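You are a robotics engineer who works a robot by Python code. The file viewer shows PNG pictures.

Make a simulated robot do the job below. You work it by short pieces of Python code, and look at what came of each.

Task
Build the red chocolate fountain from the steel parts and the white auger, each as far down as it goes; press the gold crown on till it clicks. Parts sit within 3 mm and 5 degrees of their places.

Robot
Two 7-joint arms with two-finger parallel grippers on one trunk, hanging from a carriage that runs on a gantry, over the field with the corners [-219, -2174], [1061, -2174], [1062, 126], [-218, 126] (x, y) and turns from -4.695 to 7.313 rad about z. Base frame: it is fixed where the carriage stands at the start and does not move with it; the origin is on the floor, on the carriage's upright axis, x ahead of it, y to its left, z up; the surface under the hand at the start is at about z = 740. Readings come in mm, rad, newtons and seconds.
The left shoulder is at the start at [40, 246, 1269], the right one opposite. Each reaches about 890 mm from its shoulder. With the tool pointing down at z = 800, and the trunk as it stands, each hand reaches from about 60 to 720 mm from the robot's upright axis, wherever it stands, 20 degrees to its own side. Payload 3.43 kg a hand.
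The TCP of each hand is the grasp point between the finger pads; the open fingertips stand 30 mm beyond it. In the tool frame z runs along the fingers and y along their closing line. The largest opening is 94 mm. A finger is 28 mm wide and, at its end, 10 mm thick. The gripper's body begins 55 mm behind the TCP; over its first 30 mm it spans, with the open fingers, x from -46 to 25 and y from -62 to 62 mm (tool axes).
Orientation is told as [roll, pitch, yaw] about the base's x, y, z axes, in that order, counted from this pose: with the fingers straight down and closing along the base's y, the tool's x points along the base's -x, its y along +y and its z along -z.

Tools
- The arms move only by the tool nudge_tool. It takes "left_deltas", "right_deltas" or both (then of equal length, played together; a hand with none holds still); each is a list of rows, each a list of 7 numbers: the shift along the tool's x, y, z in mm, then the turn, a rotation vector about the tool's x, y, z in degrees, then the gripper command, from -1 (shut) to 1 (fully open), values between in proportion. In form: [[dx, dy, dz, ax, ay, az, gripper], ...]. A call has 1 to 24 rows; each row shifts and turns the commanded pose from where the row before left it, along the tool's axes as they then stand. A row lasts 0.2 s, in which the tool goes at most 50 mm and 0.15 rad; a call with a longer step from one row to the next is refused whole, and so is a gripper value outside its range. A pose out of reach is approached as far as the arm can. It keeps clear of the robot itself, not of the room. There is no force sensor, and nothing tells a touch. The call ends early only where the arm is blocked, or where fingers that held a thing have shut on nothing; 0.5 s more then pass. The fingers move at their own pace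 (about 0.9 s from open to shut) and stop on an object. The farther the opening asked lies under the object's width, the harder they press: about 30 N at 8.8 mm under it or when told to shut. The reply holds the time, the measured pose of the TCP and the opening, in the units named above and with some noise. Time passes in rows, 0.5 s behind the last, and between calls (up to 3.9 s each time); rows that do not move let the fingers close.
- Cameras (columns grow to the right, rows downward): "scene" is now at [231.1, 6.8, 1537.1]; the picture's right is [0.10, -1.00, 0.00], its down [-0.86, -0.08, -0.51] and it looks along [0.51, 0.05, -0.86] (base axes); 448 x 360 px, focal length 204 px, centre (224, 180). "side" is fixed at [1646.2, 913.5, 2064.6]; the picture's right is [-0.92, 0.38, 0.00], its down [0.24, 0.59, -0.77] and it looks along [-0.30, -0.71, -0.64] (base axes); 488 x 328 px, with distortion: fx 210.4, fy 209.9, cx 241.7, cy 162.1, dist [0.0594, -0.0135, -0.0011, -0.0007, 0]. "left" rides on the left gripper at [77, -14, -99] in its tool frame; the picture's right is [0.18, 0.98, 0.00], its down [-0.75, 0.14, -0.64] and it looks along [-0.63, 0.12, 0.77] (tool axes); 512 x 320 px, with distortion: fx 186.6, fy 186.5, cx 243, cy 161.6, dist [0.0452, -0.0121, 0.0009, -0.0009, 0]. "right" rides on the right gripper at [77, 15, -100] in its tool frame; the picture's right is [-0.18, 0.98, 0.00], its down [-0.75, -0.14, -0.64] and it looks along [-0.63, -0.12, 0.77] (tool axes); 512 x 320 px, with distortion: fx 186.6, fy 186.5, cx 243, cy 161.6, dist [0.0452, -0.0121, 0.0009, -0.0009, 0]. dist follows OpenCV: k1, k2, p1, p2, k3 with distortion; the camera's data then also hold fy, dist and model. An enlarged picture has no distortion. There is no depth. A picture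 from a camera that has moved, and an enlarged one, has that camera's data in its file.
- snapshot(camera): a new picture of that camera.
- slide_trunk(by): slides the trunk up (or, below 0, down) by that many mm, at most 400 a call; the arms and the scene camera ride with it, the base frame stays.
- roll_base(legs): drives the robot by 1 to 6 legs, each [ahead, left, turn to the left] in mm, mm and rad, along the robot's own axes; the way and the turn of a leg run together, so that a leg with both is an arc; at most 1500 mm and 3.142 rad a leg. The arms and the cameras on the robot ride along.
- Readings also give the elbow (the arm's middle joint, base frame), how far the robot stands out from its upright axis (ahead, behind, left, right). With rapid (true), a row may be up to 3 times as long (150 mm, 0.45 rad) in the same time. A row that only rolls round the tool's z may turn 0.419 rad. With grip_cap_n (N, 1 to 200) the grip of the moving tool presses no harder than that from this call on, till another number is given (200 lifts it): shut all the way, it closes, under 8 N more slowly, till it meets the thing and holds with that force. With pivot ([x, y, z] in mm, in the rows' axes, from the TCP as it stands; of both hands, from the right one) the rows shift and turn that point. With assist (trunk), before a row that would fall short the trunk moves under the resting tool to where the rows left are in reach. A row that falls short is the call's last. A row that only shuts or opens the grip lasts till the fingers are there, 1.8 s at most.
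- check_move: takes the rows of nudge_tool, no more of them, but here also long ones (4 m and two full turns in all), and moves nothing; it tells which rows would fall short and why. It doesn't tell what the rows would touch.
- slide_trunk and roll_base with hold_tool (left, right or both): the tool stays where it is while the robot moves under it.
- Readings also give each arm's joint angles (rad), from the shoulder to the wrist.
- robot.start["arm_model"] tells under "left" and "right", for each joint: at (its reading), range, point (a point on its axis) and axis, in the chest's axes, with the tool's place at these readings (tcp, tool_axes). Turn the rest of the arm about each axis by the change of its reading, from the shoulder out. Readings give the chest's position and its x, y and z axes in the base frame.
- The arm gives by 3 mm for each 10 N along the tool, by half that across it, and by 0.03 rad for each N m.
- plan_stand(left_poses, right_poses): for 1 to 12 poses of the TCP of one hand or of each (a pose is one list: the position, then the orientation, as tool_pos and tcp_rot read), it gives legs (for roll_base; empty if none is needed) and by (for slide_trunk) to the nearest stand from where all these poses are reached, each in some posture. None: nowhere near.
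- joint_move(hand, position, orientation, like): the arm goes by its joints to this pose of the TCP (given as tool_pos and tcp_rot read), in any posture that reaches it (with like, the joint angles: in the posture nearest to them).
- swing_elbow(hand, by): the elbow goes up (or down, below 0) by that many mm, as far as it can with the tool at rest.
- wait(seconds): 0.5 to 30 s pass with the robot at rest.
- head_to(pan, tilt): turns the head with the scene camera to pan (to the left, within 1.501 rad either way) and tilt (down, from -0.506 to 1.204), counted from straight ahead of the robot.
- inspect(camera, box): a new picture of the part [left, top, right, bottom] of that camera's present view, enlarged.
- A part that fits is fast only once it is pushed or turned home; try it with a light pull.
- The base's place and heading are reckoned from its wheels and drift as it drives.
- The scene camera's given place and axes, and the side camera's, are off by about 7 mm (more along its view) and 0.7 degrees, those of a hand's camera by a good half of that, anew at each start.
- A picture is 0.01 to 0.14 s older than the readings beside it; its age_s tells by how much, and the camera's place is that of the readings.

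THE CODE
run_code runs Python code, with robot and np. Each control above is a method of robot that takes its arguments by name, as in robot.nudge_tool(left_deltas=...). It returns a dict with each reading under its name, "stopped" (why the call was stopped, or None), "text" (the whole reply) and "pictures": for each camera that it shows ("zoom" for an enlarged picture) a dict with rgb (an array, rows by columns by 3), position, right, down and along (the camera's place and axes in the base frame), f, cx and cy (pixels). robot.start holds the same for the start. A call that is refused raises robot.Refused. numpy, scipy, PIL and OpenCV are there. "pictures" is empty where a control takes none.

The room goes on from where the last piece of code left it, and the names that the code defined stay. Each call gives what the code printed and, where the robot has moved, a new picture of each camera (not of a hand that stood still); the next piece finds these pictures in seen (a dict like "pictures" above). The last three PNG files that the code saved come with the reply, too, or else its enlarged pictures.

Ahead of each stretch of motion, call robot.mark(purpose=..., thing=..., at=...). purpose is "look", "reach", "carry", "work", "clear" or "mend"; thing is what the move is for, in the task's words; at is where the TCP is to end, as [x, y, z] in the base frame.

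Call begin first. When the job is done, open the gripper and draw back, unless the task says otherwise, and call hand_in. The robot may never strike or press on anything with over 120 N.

Request:
begin()

```text
The code runs in /workdir/runs/start0.
time: 0.0
left_tool_pos: [527.4, 336.9, 1072.9]
left_tcp_rot: [-0.001, 0.001, -0.001]
left_opening: 94.0
left_joint angles: [1.988, 0.82, -1.995, 1.574, -1.459, 0.279, 2.279]
left_elbow: [277.6, 474.8, 1359.1]
right_tool_pos: [581.2, -213.9, 1110.2]
right_tcp_rot: [-0.001, 0.001, 0.0]
right_opening: 93.8
right_joint angles: [1.993, 0.45, -1.983, 1.318, -1.459, 0.421, 2.382]
right_elbow: [336.4, -365.5, 1388.9]
trunk travel left (down, up): [-502.0, 279.0]
robot x, y, heading: [-1.5, -1.8, 0.002]
stands out: [636.0, 94.0, 556.0, 451.0]
chest position: [-0.3, 1.1, 1270.1]
chest axes: [[1.0, 0.0, 0.0], [0.0, 1.0, 0.0], [0.0, 0.0, 1.0]]
head pan, tilt: [0.096, 1.037]
at 0 s; pictures: scene, right, left, side
```

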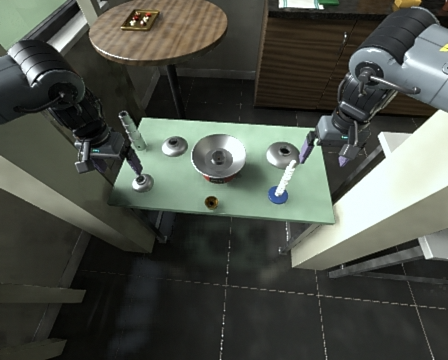

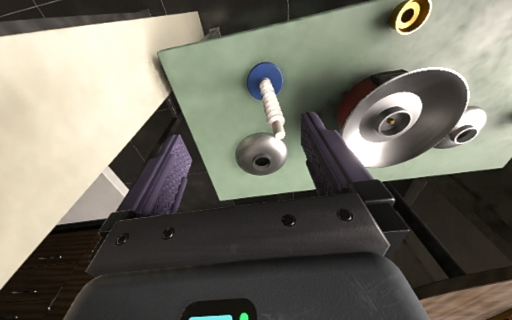

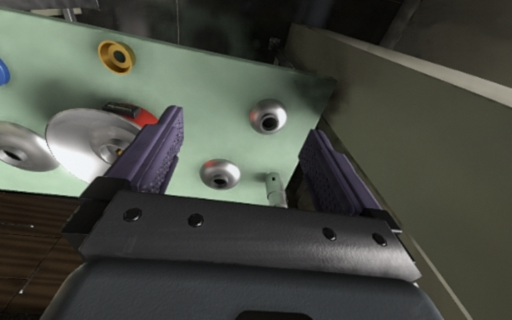

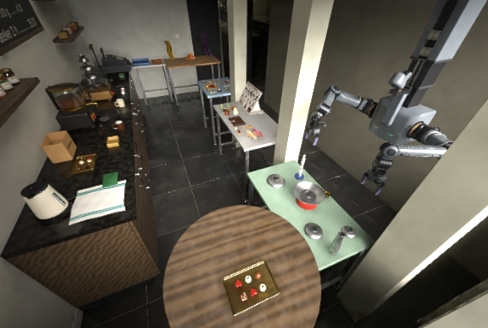

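```python
from PIL import Image
import cv2
print(robot.start.keys())
print(robot.start['text'])
for k,v in robot.start['pictures'].items():
    print(k,{a:b for a,b in v.items() if a!='rgb'})
print(robot.start['arm_model'])
def zoom(cam,box,name=None):
    r=robot.inspect(camera=cam,box=box)
    p=r['pictures']['zoom']
    if name: Image.fromarray(p['rgb']).save(name)
    return p
z1=zoom('scene',[100,100,340,240],'a.png')
print({a:b for a,b in z1.items() if a!='rgb'}, z1['rgb'].shape)
z2=zoom('side',[240,140,380,280],'b.png')
```

```text
dict_keys(['stopped', 'text', 'time', 'left_tool_pos', 'left_tcp_rot', 'left_opening', 'left_joint angles', 'left_elbow', 'right_tool_pos', 'right_tcp_rot', 'right_opening', 'right_joint angles', 'right_elbow', 'trunk travel left (down, up)', 'robot x, y, heading', 'stands out', 'chest position', 'chest axes', 'head pan, tilt', 'pictures', 'arm_model'])
time: 0.0
left_tool_pos: [527.4, 336.9, 1072.9]
left_tcp_rot: [-0.001, 0.001, -0.001]
left_opening: 94.0
left_joint angles: [1.988, 0.82, -1.995, 1.574, -1.459, 0.279, 2.279]
left_elbow: [277.6, 474.8, 1359.1]
right_tool_pos: [581.2, -213.9, 1110.2]
right_tcp_rot: [-0.001, 0.001, 0.0]
right_opening: 93.8
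right_joint angles: [1.993, 0.45, -1.983, 1.318, -1.459, 0.421, 2.382]
right_elbow: [336.4, -365.5, 1388.9]
trunk travel left (down, up): [-502.0, 279.0]
robot x, y, heading: [-1.5, -1.8, 0.002]
stands out: [636.0, 94.0, 556.0, 451.0]
chest position: [-0.3, 1.1, 1270.1]
chest axes: [[1.0, 0.0, 0.0], [0.0, 1.0, 0.0], [0.0, 0.0, 1.0]]
head pan, tilt: [0.096, 1.037]
scene {'position': array([ 231.1,    6.8, 1537.1]), 'right': array([ 0.0954, -0.9954,  0.    ]), 'down': array([-0.8571, -0.0821, -0.5085]), 'along': array([ 0.5062,  0.0485, -0.8611]), 'f': 204.5, 'cx': 224.0, 'cy': 180.0, 'age_s': 0.043}
right {'position': array([ 504.6, -201. , 1210.7]), 'right': array([ 1.843e-01,  9.828e-01, -3.000e-04]), 'down': array([ 0.7543, -0.1413,  0.6411]), 'along': array([ 0.6301, -0.1184, -0.7675]), 'f': 186.6, 'cx': 243.0, 'cy': 161.6, 'fy': 186.5, 'dist': array([ 0.0452, -0.0121,  0.0009, -0.0009,  0.    ]), 'model': 'radial', 'age_s': 0.043}
left {'position': array([ 449.8,  321.4, 1171.8]), 'right': array([-1.861e-01,  9.826e-01, -1.000e-04]), 'down': array([0.7533, 0.1428, 0.642 ]), 'along': array([ 0.6308,  0.1193, -0.7667]), 'f': 186.6, 'cx': 243.0, 'cy': 161.6, 'fy': 186.5, 'dist': array([ 0.0452, -0.0121,  0.0009, -0.0009,  0.    ]), 'model': 'radial', 'age_s': 0.051}
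side {'position': array([1646.2,  913.5, 2064.6]), 'right': array([-0.9237,  0.3832,  0.    ]), 'down': array([ 0.244 ,  0.5882, -0.771 ]), 'along': array([-0.2955, -0.7122, -0.6368]), 'f': 210.4, 'cx': 241.7, 'cy': 162.1, 'fy': 209.9, 'dist': array([ 0.0594, -0.0135, -0.0011, -0.0007,  0.    ]), 'model': 'radial', 'age_s': 0.062}
{'left': {'at': [1.98845, 0.82083, -1.99491, 1.57376, -1.45997, 0.27978, 2.2794], 'range': [[-1.15192, 2.96706], [-0.40143, 2.56563], [-2.56563, 2.56563], [0.03491, 2.51327], [-1.46608, 1.46608], [-2.00713, 2.00713], [-3.00197, 3.00197]], 'point': [[40.0, 173.2, 0.0], [40.0, 246.2, 0.0], [103.3, 320.6, 28.1], [275.4, 474.7, 90.4], [514.2, 321.0, 68.9], [528.2, 337.4, -6.2], [528.2, 337.4, -61.2]], 'axis': [[0.0, -1.0, 0.0], [-0.4056, 0.0, 0.9141], [-0.623, -0.7317, -0.2764], [0.0944, 0.2804, -0.9552], [-0.6253, -0.7299, -0.2761], [-0.7594, 0.6506, 0.0001], [0.0001, 0.0, 1.0]], 'slides': [False, False, False, False, False, False, False], 'tcp': [528.2, 337.4, -196.2], 'tool_axes': [[-1.0, -0.0002, 0.0001], [-0.0002, 1.0, 0.0], [-0.0001, 0.0, -1.0]]}, 'right': {'at': [1.99369, 0.45029, -1.98182, 1.31737, -1.45997, 0.42062, 2.38272], 'range': [[-1.15192, 2.96706], [-0.40143, 2.56563], [-2.56563, 2.56563], [0.03491, 2.51327], [-1.46608, 1.46608], [-2.00713, 2.00713], [-3.00197, 3.00197]], 'point': [[40.0, -173.2, 0.0], [40.0, -246.2, 0.0], [123.4, -290.4, 37.6], [334.6, -367.9, 118.9], [558.2, -192.2, 103.0], [581.3, -214.2, 31.6], [581.3, -214.2, -23.4]], 'axis': [[0.0, -1.0, 0.0], [0.4105, 0.0, -0.9119], [0.821, -0.4353, 0.3695], [-0.2177, 0.3597, 0.9073], [0.6624, -0.6283, 0.408], [0.6883, 0.7254, -0.0006], [-0.0006, -0.0002, -1.0]], 'slides': [False, False, False, False, False, False, False], 'tcp': [581.2, -214.3, -158.4], 'tool_axes': [[-1.0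, 0.0003, 0.0006], [0.0003, 1.0, -0.0002], [-0.0006, -0.0002, -1.0]]}}
{'position': array([ 231.1,    6.8, 1537.1]), 'right': array([ 0.0954, -0.9954,  0.    ]), 'down': array([-0.8571, -0.0821, -0.5085]), 'along': array([ 0.5062,  0.0485, -0.8611]), 'f': 381.8, 'cx': 231.5, 'cy': 198.7, 'age_s': 0.043} (360, 448, 3)
at 0 s; pictures: a.png, b.png
```

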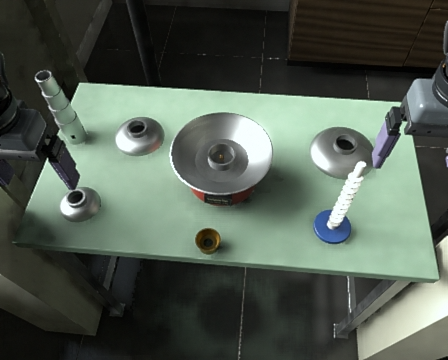

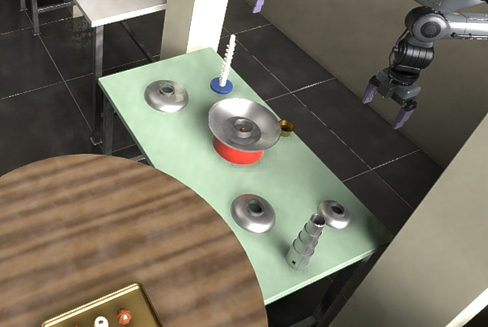

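```python
def zs(cam,c,half,sc=2):
    H,W=(robot.start['pictures'][cam]['rgb'].shape[:2])
    hw=half; hh=half*H/W
    box=[c[0]-hw,c[1]-hh,c[0]+hw,c[1]+hh]
    box=[int(round(b)) for b in box]
    return zoom(cam,box)
def sheet(ps,name,sc=2,cols=2):
    ims=[cv2.resize(p['rgb'],None,fx=sc,fy=sc,interpolation=cv2.INTER_CUBIC) for p in ps]
    h=max(i.shape[0] for i in ims); w=max(i.shape[1] for i in ims)
    rows=(len(ims)+cols-1)//cols
    S=np.zeros((rows*h,min(cols,len(ims))*w,3),np.uint8)
    for k,i in enumerate(ims):
        S[(k//cols)*h:(k//cols)*h+i.shape[0],(k%cols)*w:(k%cols)*w+i.shape[1]]=i
    Image.fromarray(S).save(name)
Z={}
Z['s_tower']=zs('scene',(134,132),32)
Z['s_base']=zs('scene',(218,160),37)
Z['s_auger']=zs('scene',(284,180),37)
Z['s_crown']=zs('scene',(211,203),20)
sheet([Z['s_tower'],Z['s_base'],Z['s_auger'],Z['s_crown']],'a.png')
Z['d_tower']=zs('side',(338,240),30)
Z['d_base']=zs('side',(311,196),30)
Z['d_auger']=zs('side',(294,170),30)
Z['d_mid']=zs('side',(315,230),20)
sheet([Z['d_tower'],Z['d_base'],Z['d_auger'],Z['d_mid']],'b.png')
Z['r_auger']=zs('right',(268,118),96)
Z['r_base']=zs('right',(398,120),60)
Z['r_crown']=zs('right',(412,26),40)
Z['l_crown']=zs('left',(117,57),40)
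sheet([Z['r_auger'],Z['r_base'],Z['r_crown'],Z['l_crown']],'c.png')
```

```text
at 0 s; pictures: a.png, b.png
```

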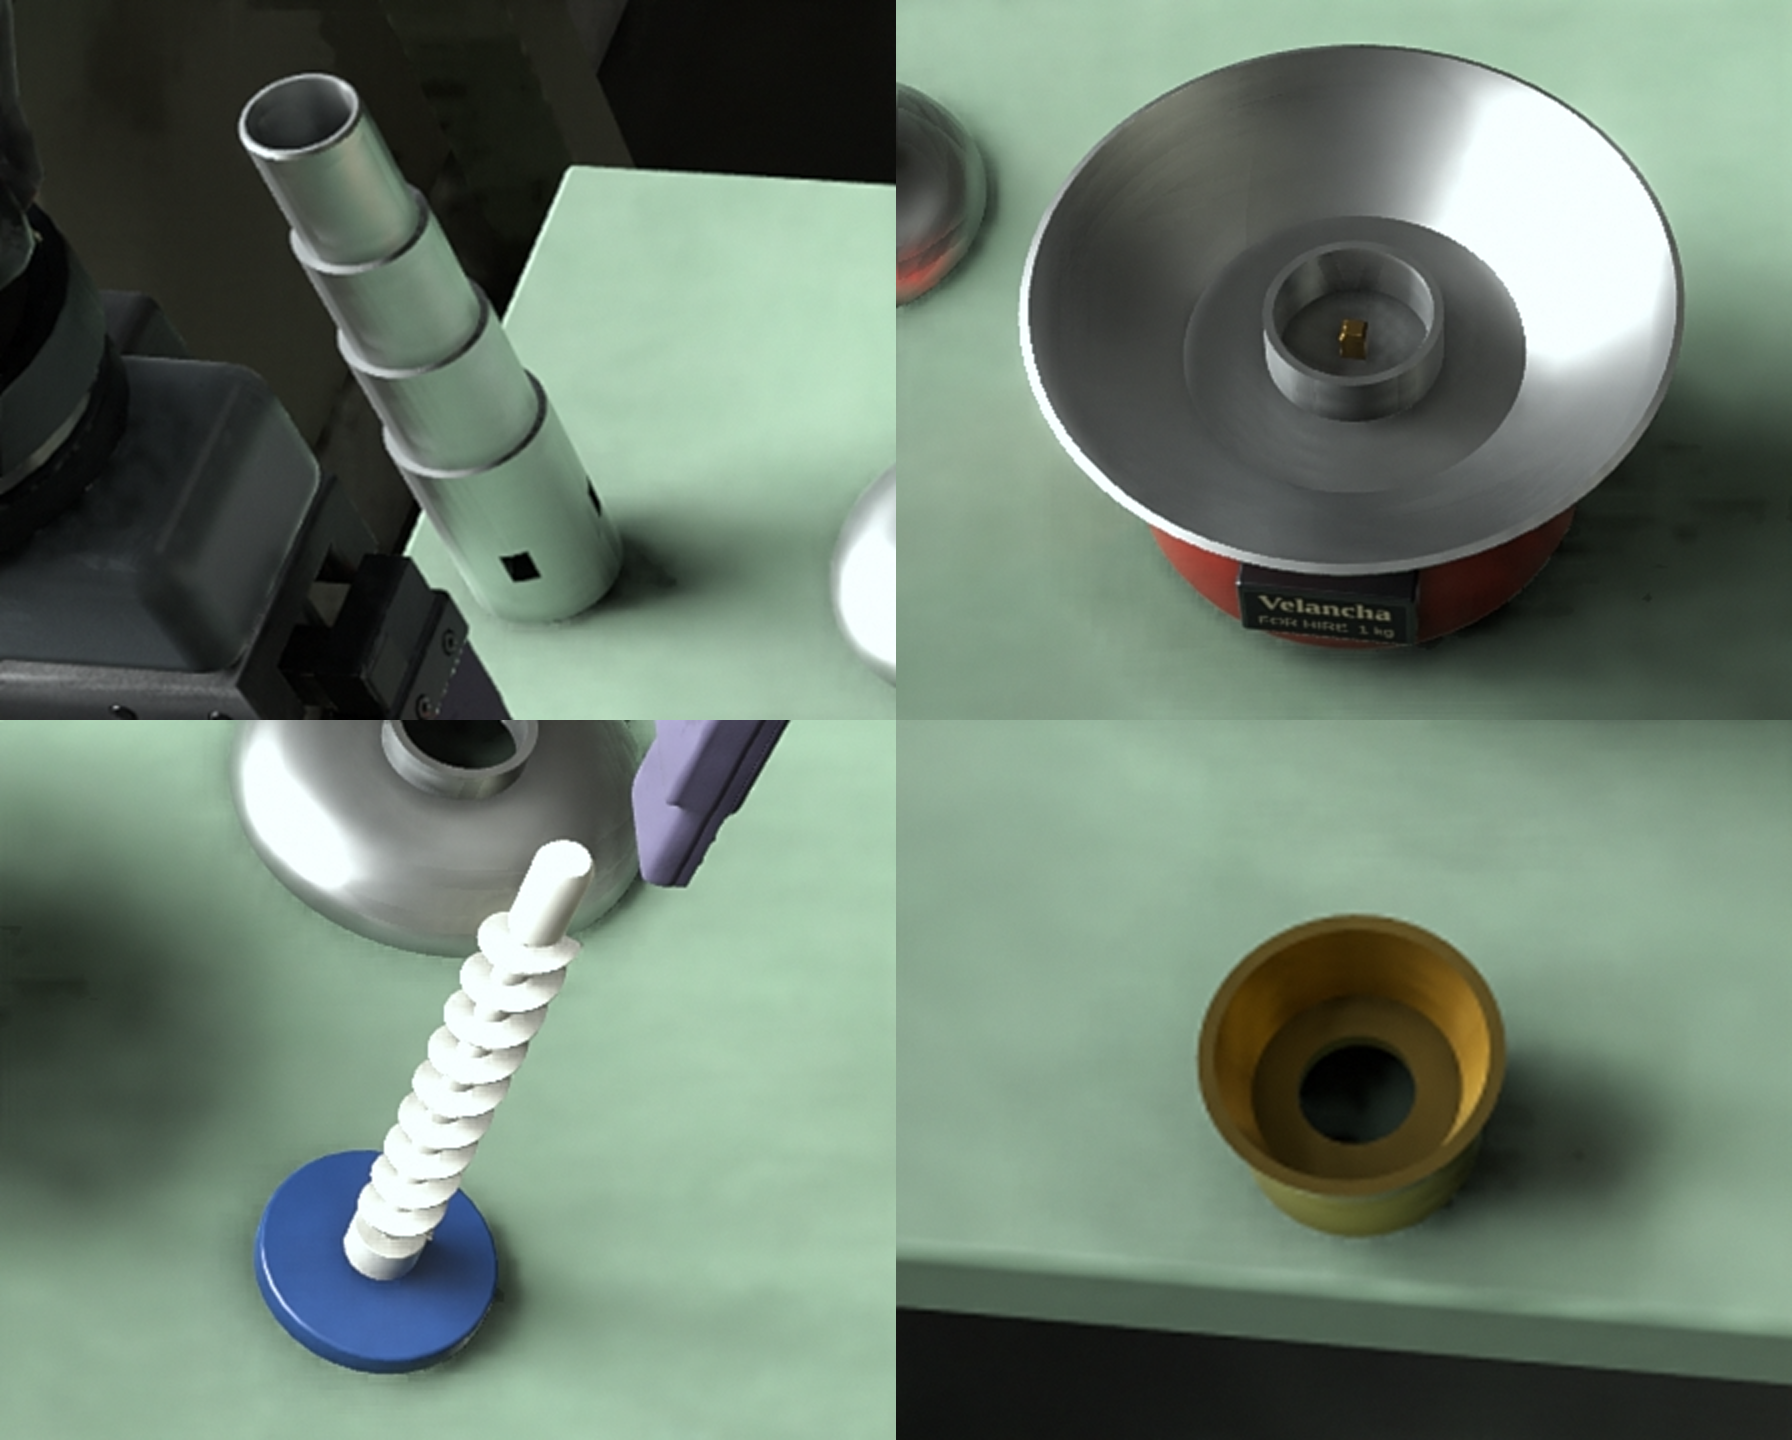

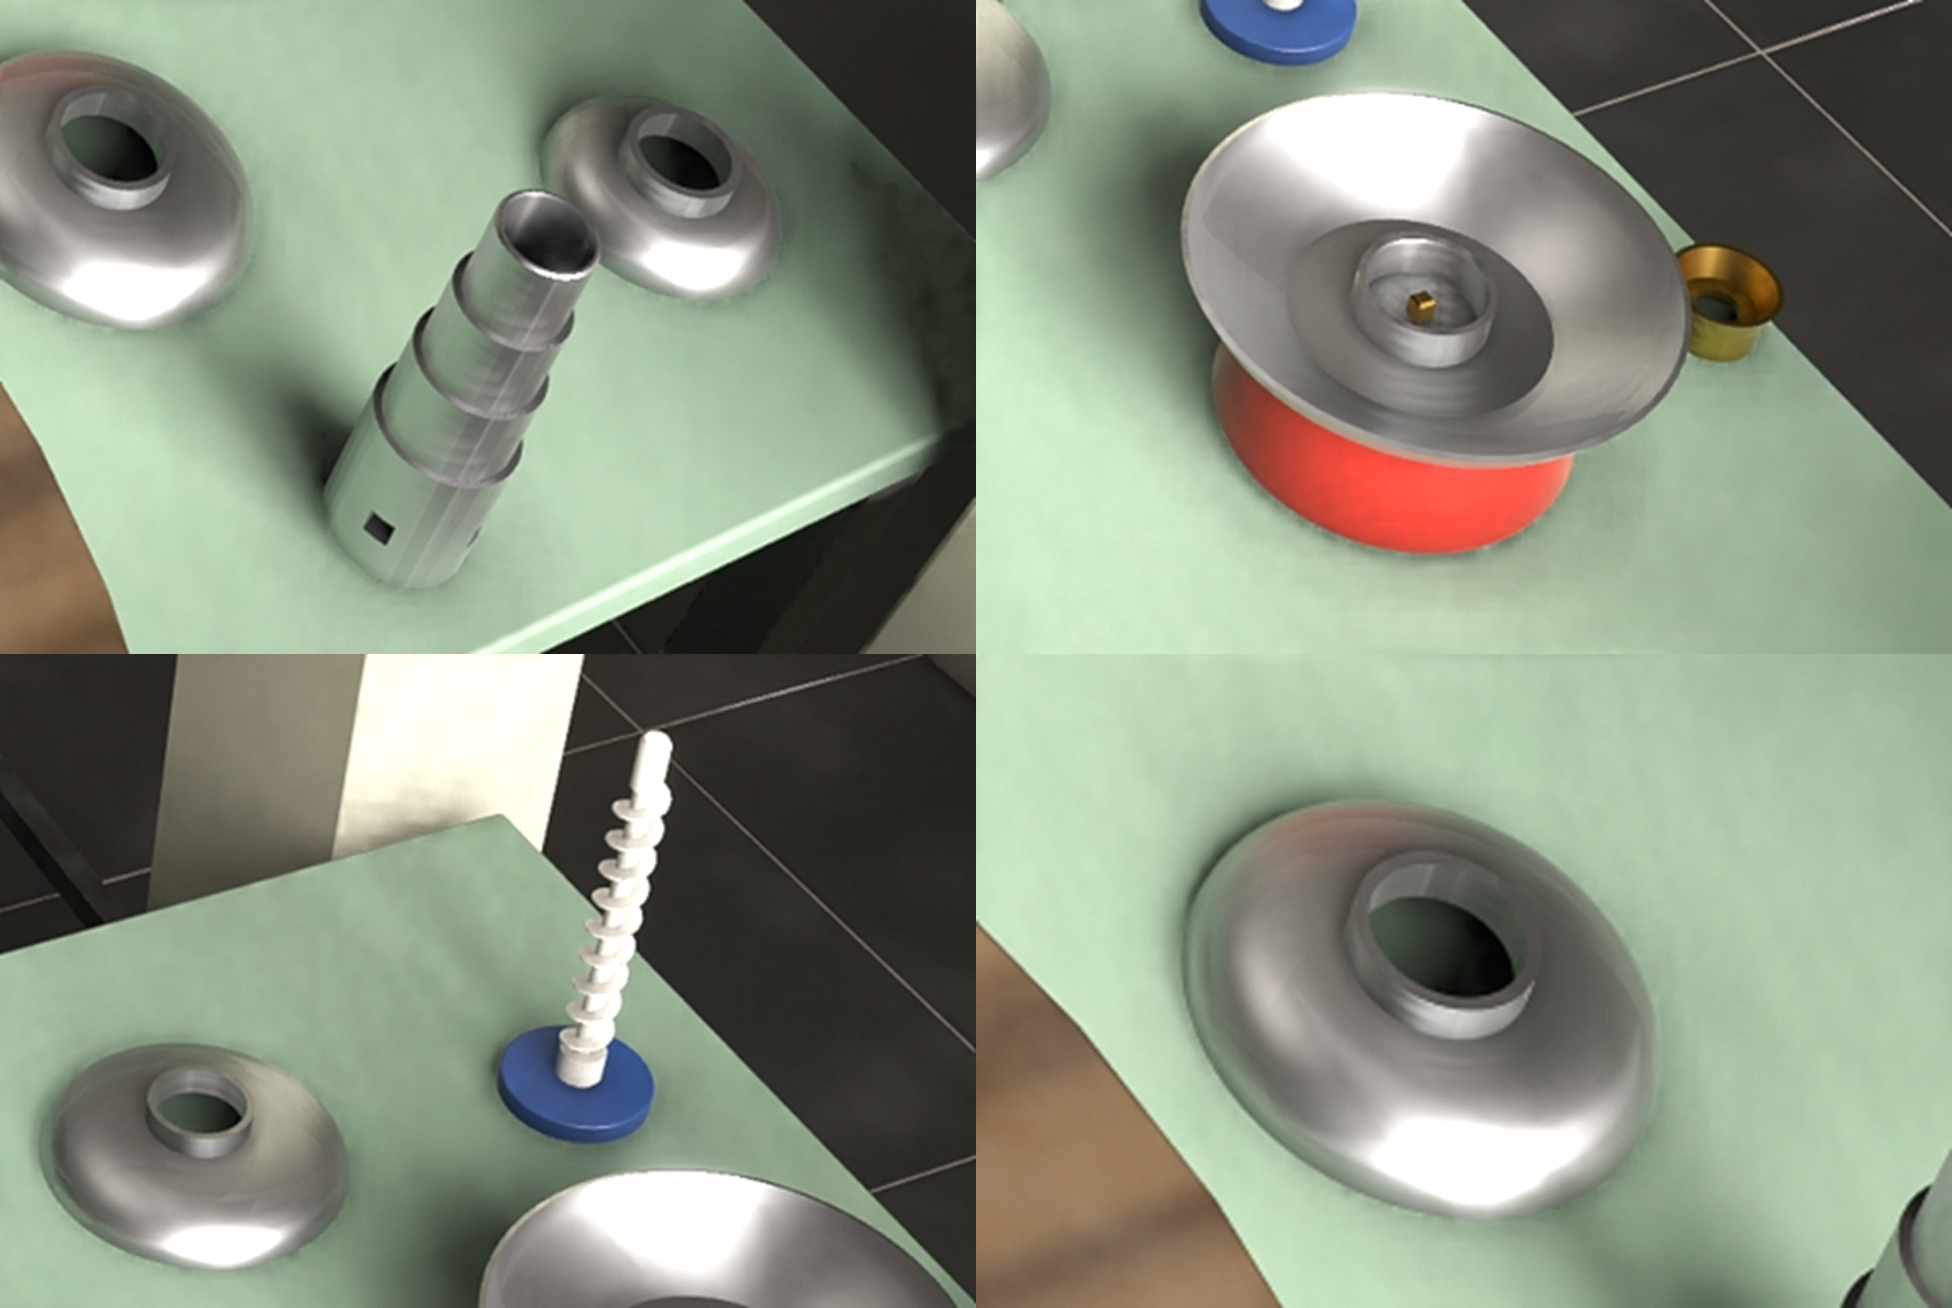

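View /workdir/runs/start0/c.png

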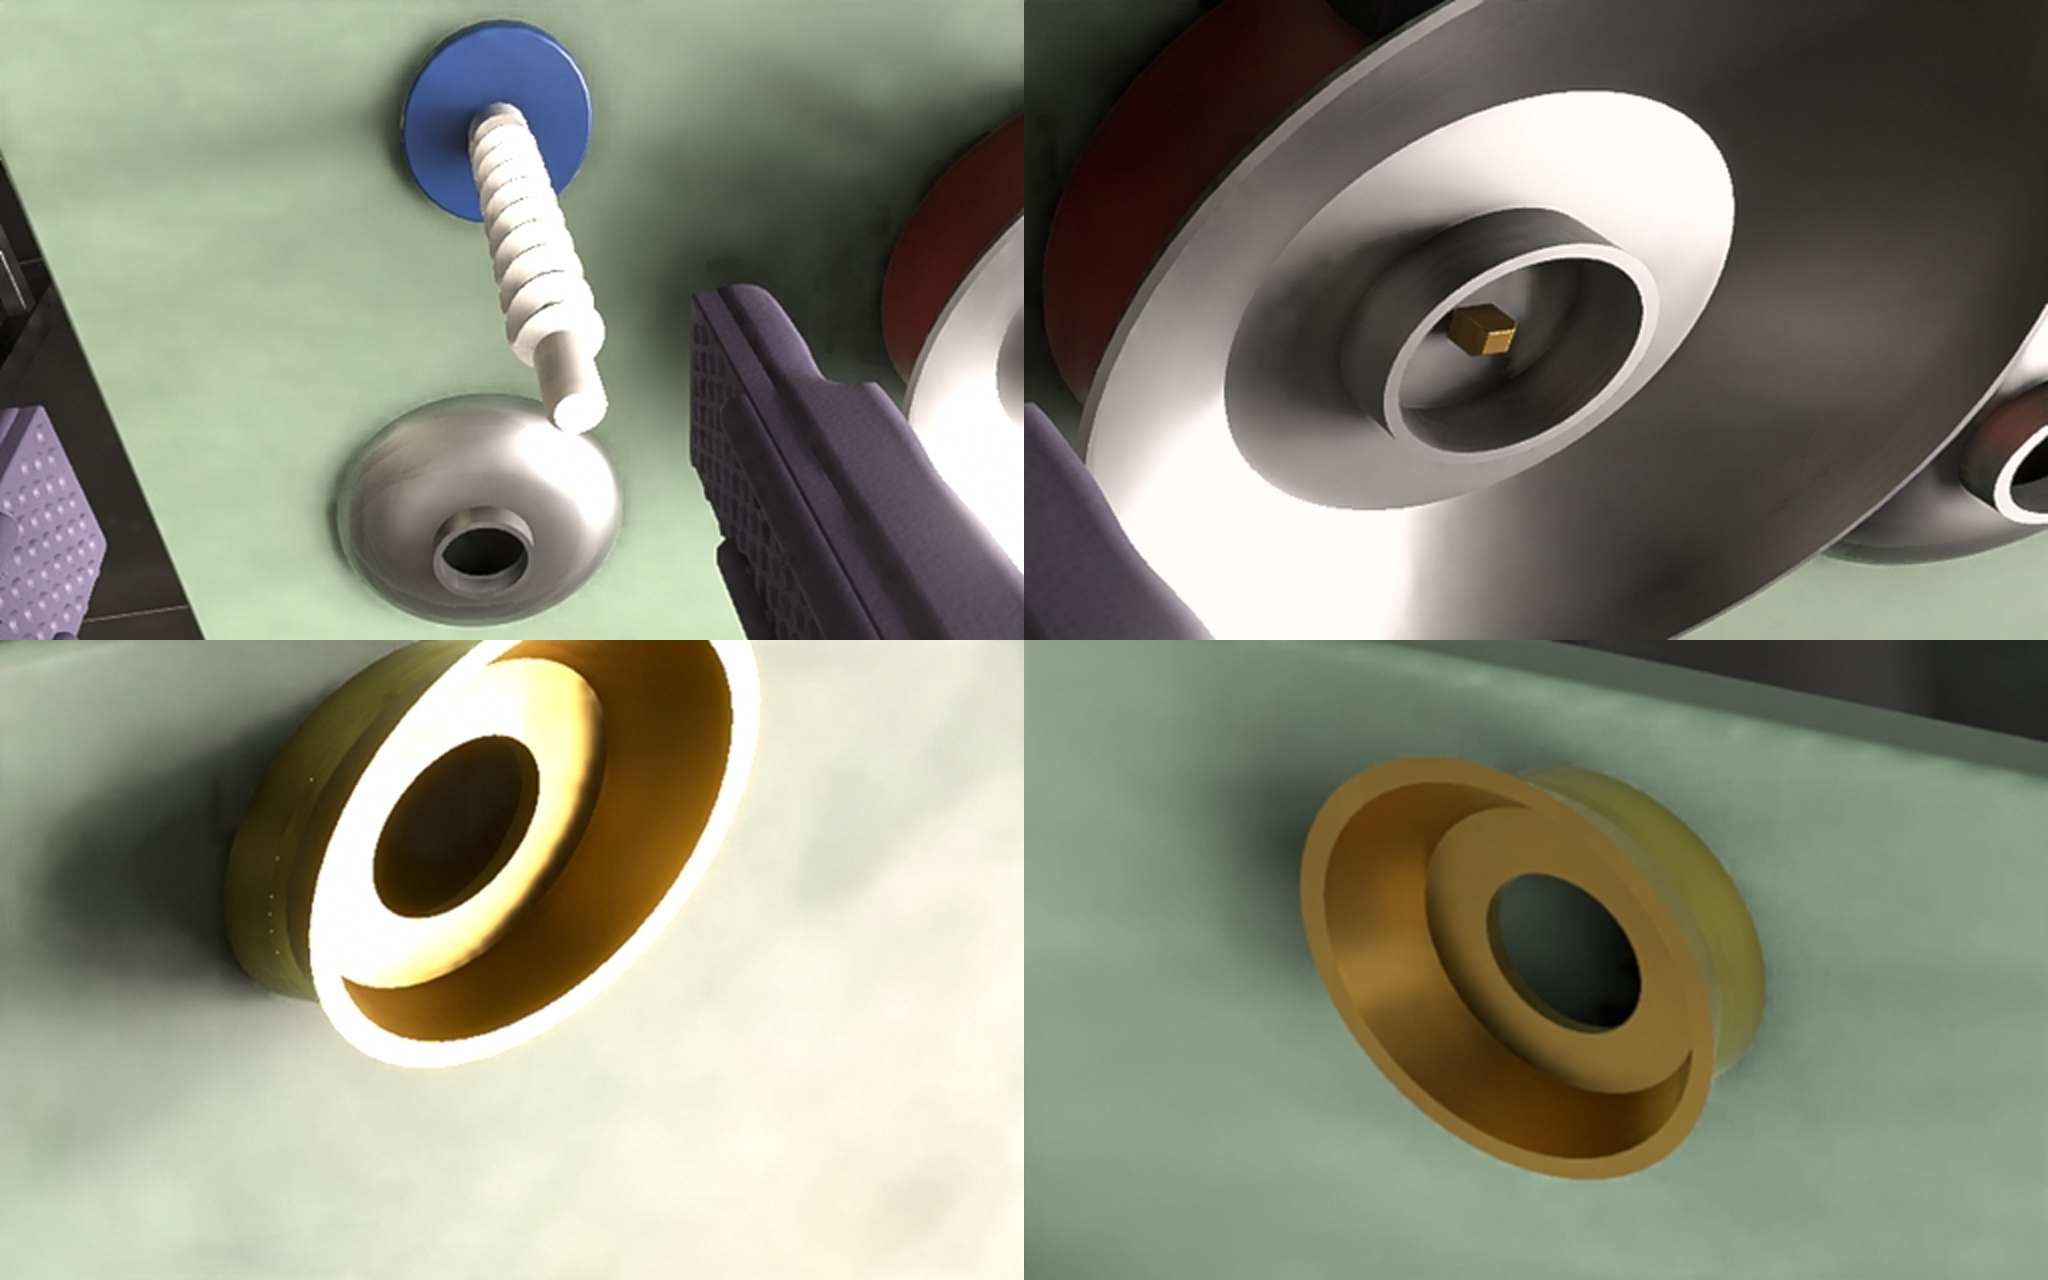

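```python
from scipy.spatial.transform import Rotation as Rot
from scipy.optimize import least_squares
from scipy import ndimage as ndi
np.set_printoptions(precision=2,suppress=True,linewidth=160)
def ray(p,u,v):
    d=p['along']+p['right']*(u-p['cx'])/p['f']+p['down']*(v-p['cy'])/p.get('fy',p['f'])
    return p['position'],d/np.linalg.norm(d)
def tri(obs):
    A=np.zeros((3,3));b=np.zeros(3);rs=[]
    for p,u,v in obs:
        o,d=ray(p,u,v);M=np.eye(3)-np.outer(d,d);A+=M;b+=M@o;rs.append((o,M))
    X=np.linalg.solve(A,b)
    return X,[round(float(np.linalg.norm(M@(X-o))),1) for o,M in rs]
def onz(p,u,v,z):
    o,d=ray(p,u,v);return o+d*(z-o[2])/d[2]
for k in Z: print(k,Z[k]['f'],Z[k]['cx'],Z[k]['cy'],Z[k].get('fy'),Z[k]['position'],Z[k]['along'])
print('tower top',tri([(Z['s_tower'],150.5,58),(Z['d_tower'],273,117)]))
print('collar',tri([(Z['s_base'],228.5,157),(Z['d_base'],224,142),(Z['r_base'],249,176.5)]))
print('peg',tri([(Z['s_base'],229,163.5),(Z['d_base'],223.5,149.5),(Z['r_base'],237,171)]))
print('auger top',tri([(Z['s_auger'],281.5,70),(Z['d_auger'],328,44),(Z['r_auger'],290,206)]))
print('crown top',tri([(Z['s_crown'],227.5,168),(Z['d_base'],376,142),(Z['l_crown'],241.5,164)]))
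print('big',tri([(Z['d_auger'],100,224),(Z['r_auger'],241,280)]))
Z['s_big']=zs('scene',(283,155),24)
Z['s_mid']=zs('scene',(175,146),20)
Z['s_small']=zs('scene',(142,183),20)
Z['s_sock']=zs('scene',(219,157),14)
sheet([Z['s_big'],Z['s_mid'],Z['s_small'],Z['s_sock']],'a.png')
Z['l_small']=zs('left',(268,117),40)
Z['l_mid']=zs('left',(220,174),40)
Z['l_tower']=zs('left',(276,188),40)
Z['l_base']=zs('left',(75,145),75)
sheet([Z['l_small'],Z['l_mid'],Z['l_tower'],Z['l_base']],'b.png')
```

```text
s_tower 1416.0 847.1 512.3 None [ 231.1    6.8 1537.1] [ 0.51  0.05 -0.86]
s_base 1227.2 260.0 300.0 None [ 231.1    6.8 1537.1] [ 0.51  0.05 -0.86]
s_auger 1227.2 -136.0 180.0 None [ 231.1    6.8 1537.1] [ 0.51  0.05 -0.86]
s_crown 2290.8 369.6 -77.6 None [ 231.1    6.8 1537.1] [ 0.51  0.05 -0.86]
d_tower 1731.5 -534.2 -468.4 None [1646.2  913.5 2064.6] [-0.3  -0.71 -0.64]
d_base 1724.6 -319.1 -113.6 None [1646.2  913.5 2064.6] [-0.3  -0.71 -0.64]
d_auger 1721.2 -181.3 98.9 None [1646.2  913.5 2064.6] [-0.3  -0.71 -0.64]
d_mid 2606.3 -653.8 -670.4 None [1646.2  913.5 2064.6] [-0.3  -0.71 -0.64]
r_auger 502.5 190.2 275.9 None [ 504.6 -201.  1210.7] [ 0.63 -0.12 -0.77]
r_base 797.2 -388.2 335.4 None [ 504.6 -201.  1210.7] [ 0.63 -0.12 -0.77]
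r_crown 1223.5 -815.4 1021.1 None [ 504.6 -201.  1210.7] [ 0.63 -0.12 -0.77]
l_crown 1207.2 1047.1 819.9 None [ 449.8  321.4 1171.8] [ 0.63  0.12 -0.77]
tower top (array([848.92, 490.85, 946.67]), [7.2, 7.2])
collar (array([755.07,  84.76, 842.81]), [5.6, 9.0, 6.3])
peg (array([755.77,  85.2 , 833.99]), [6.0, 10.6, 7.3])
auger top (array([ 639.52, -175.32,  995.86]), [5.3, 8.6, 5.3])
crown top (array([568.8, 100.4, 776.2]), [9.4, 8.4, 4.8])
big (array([ 859.81, -207.6 ,  791.96]), [5.6, 5.6])
at 0 s; pictures: a.png
```

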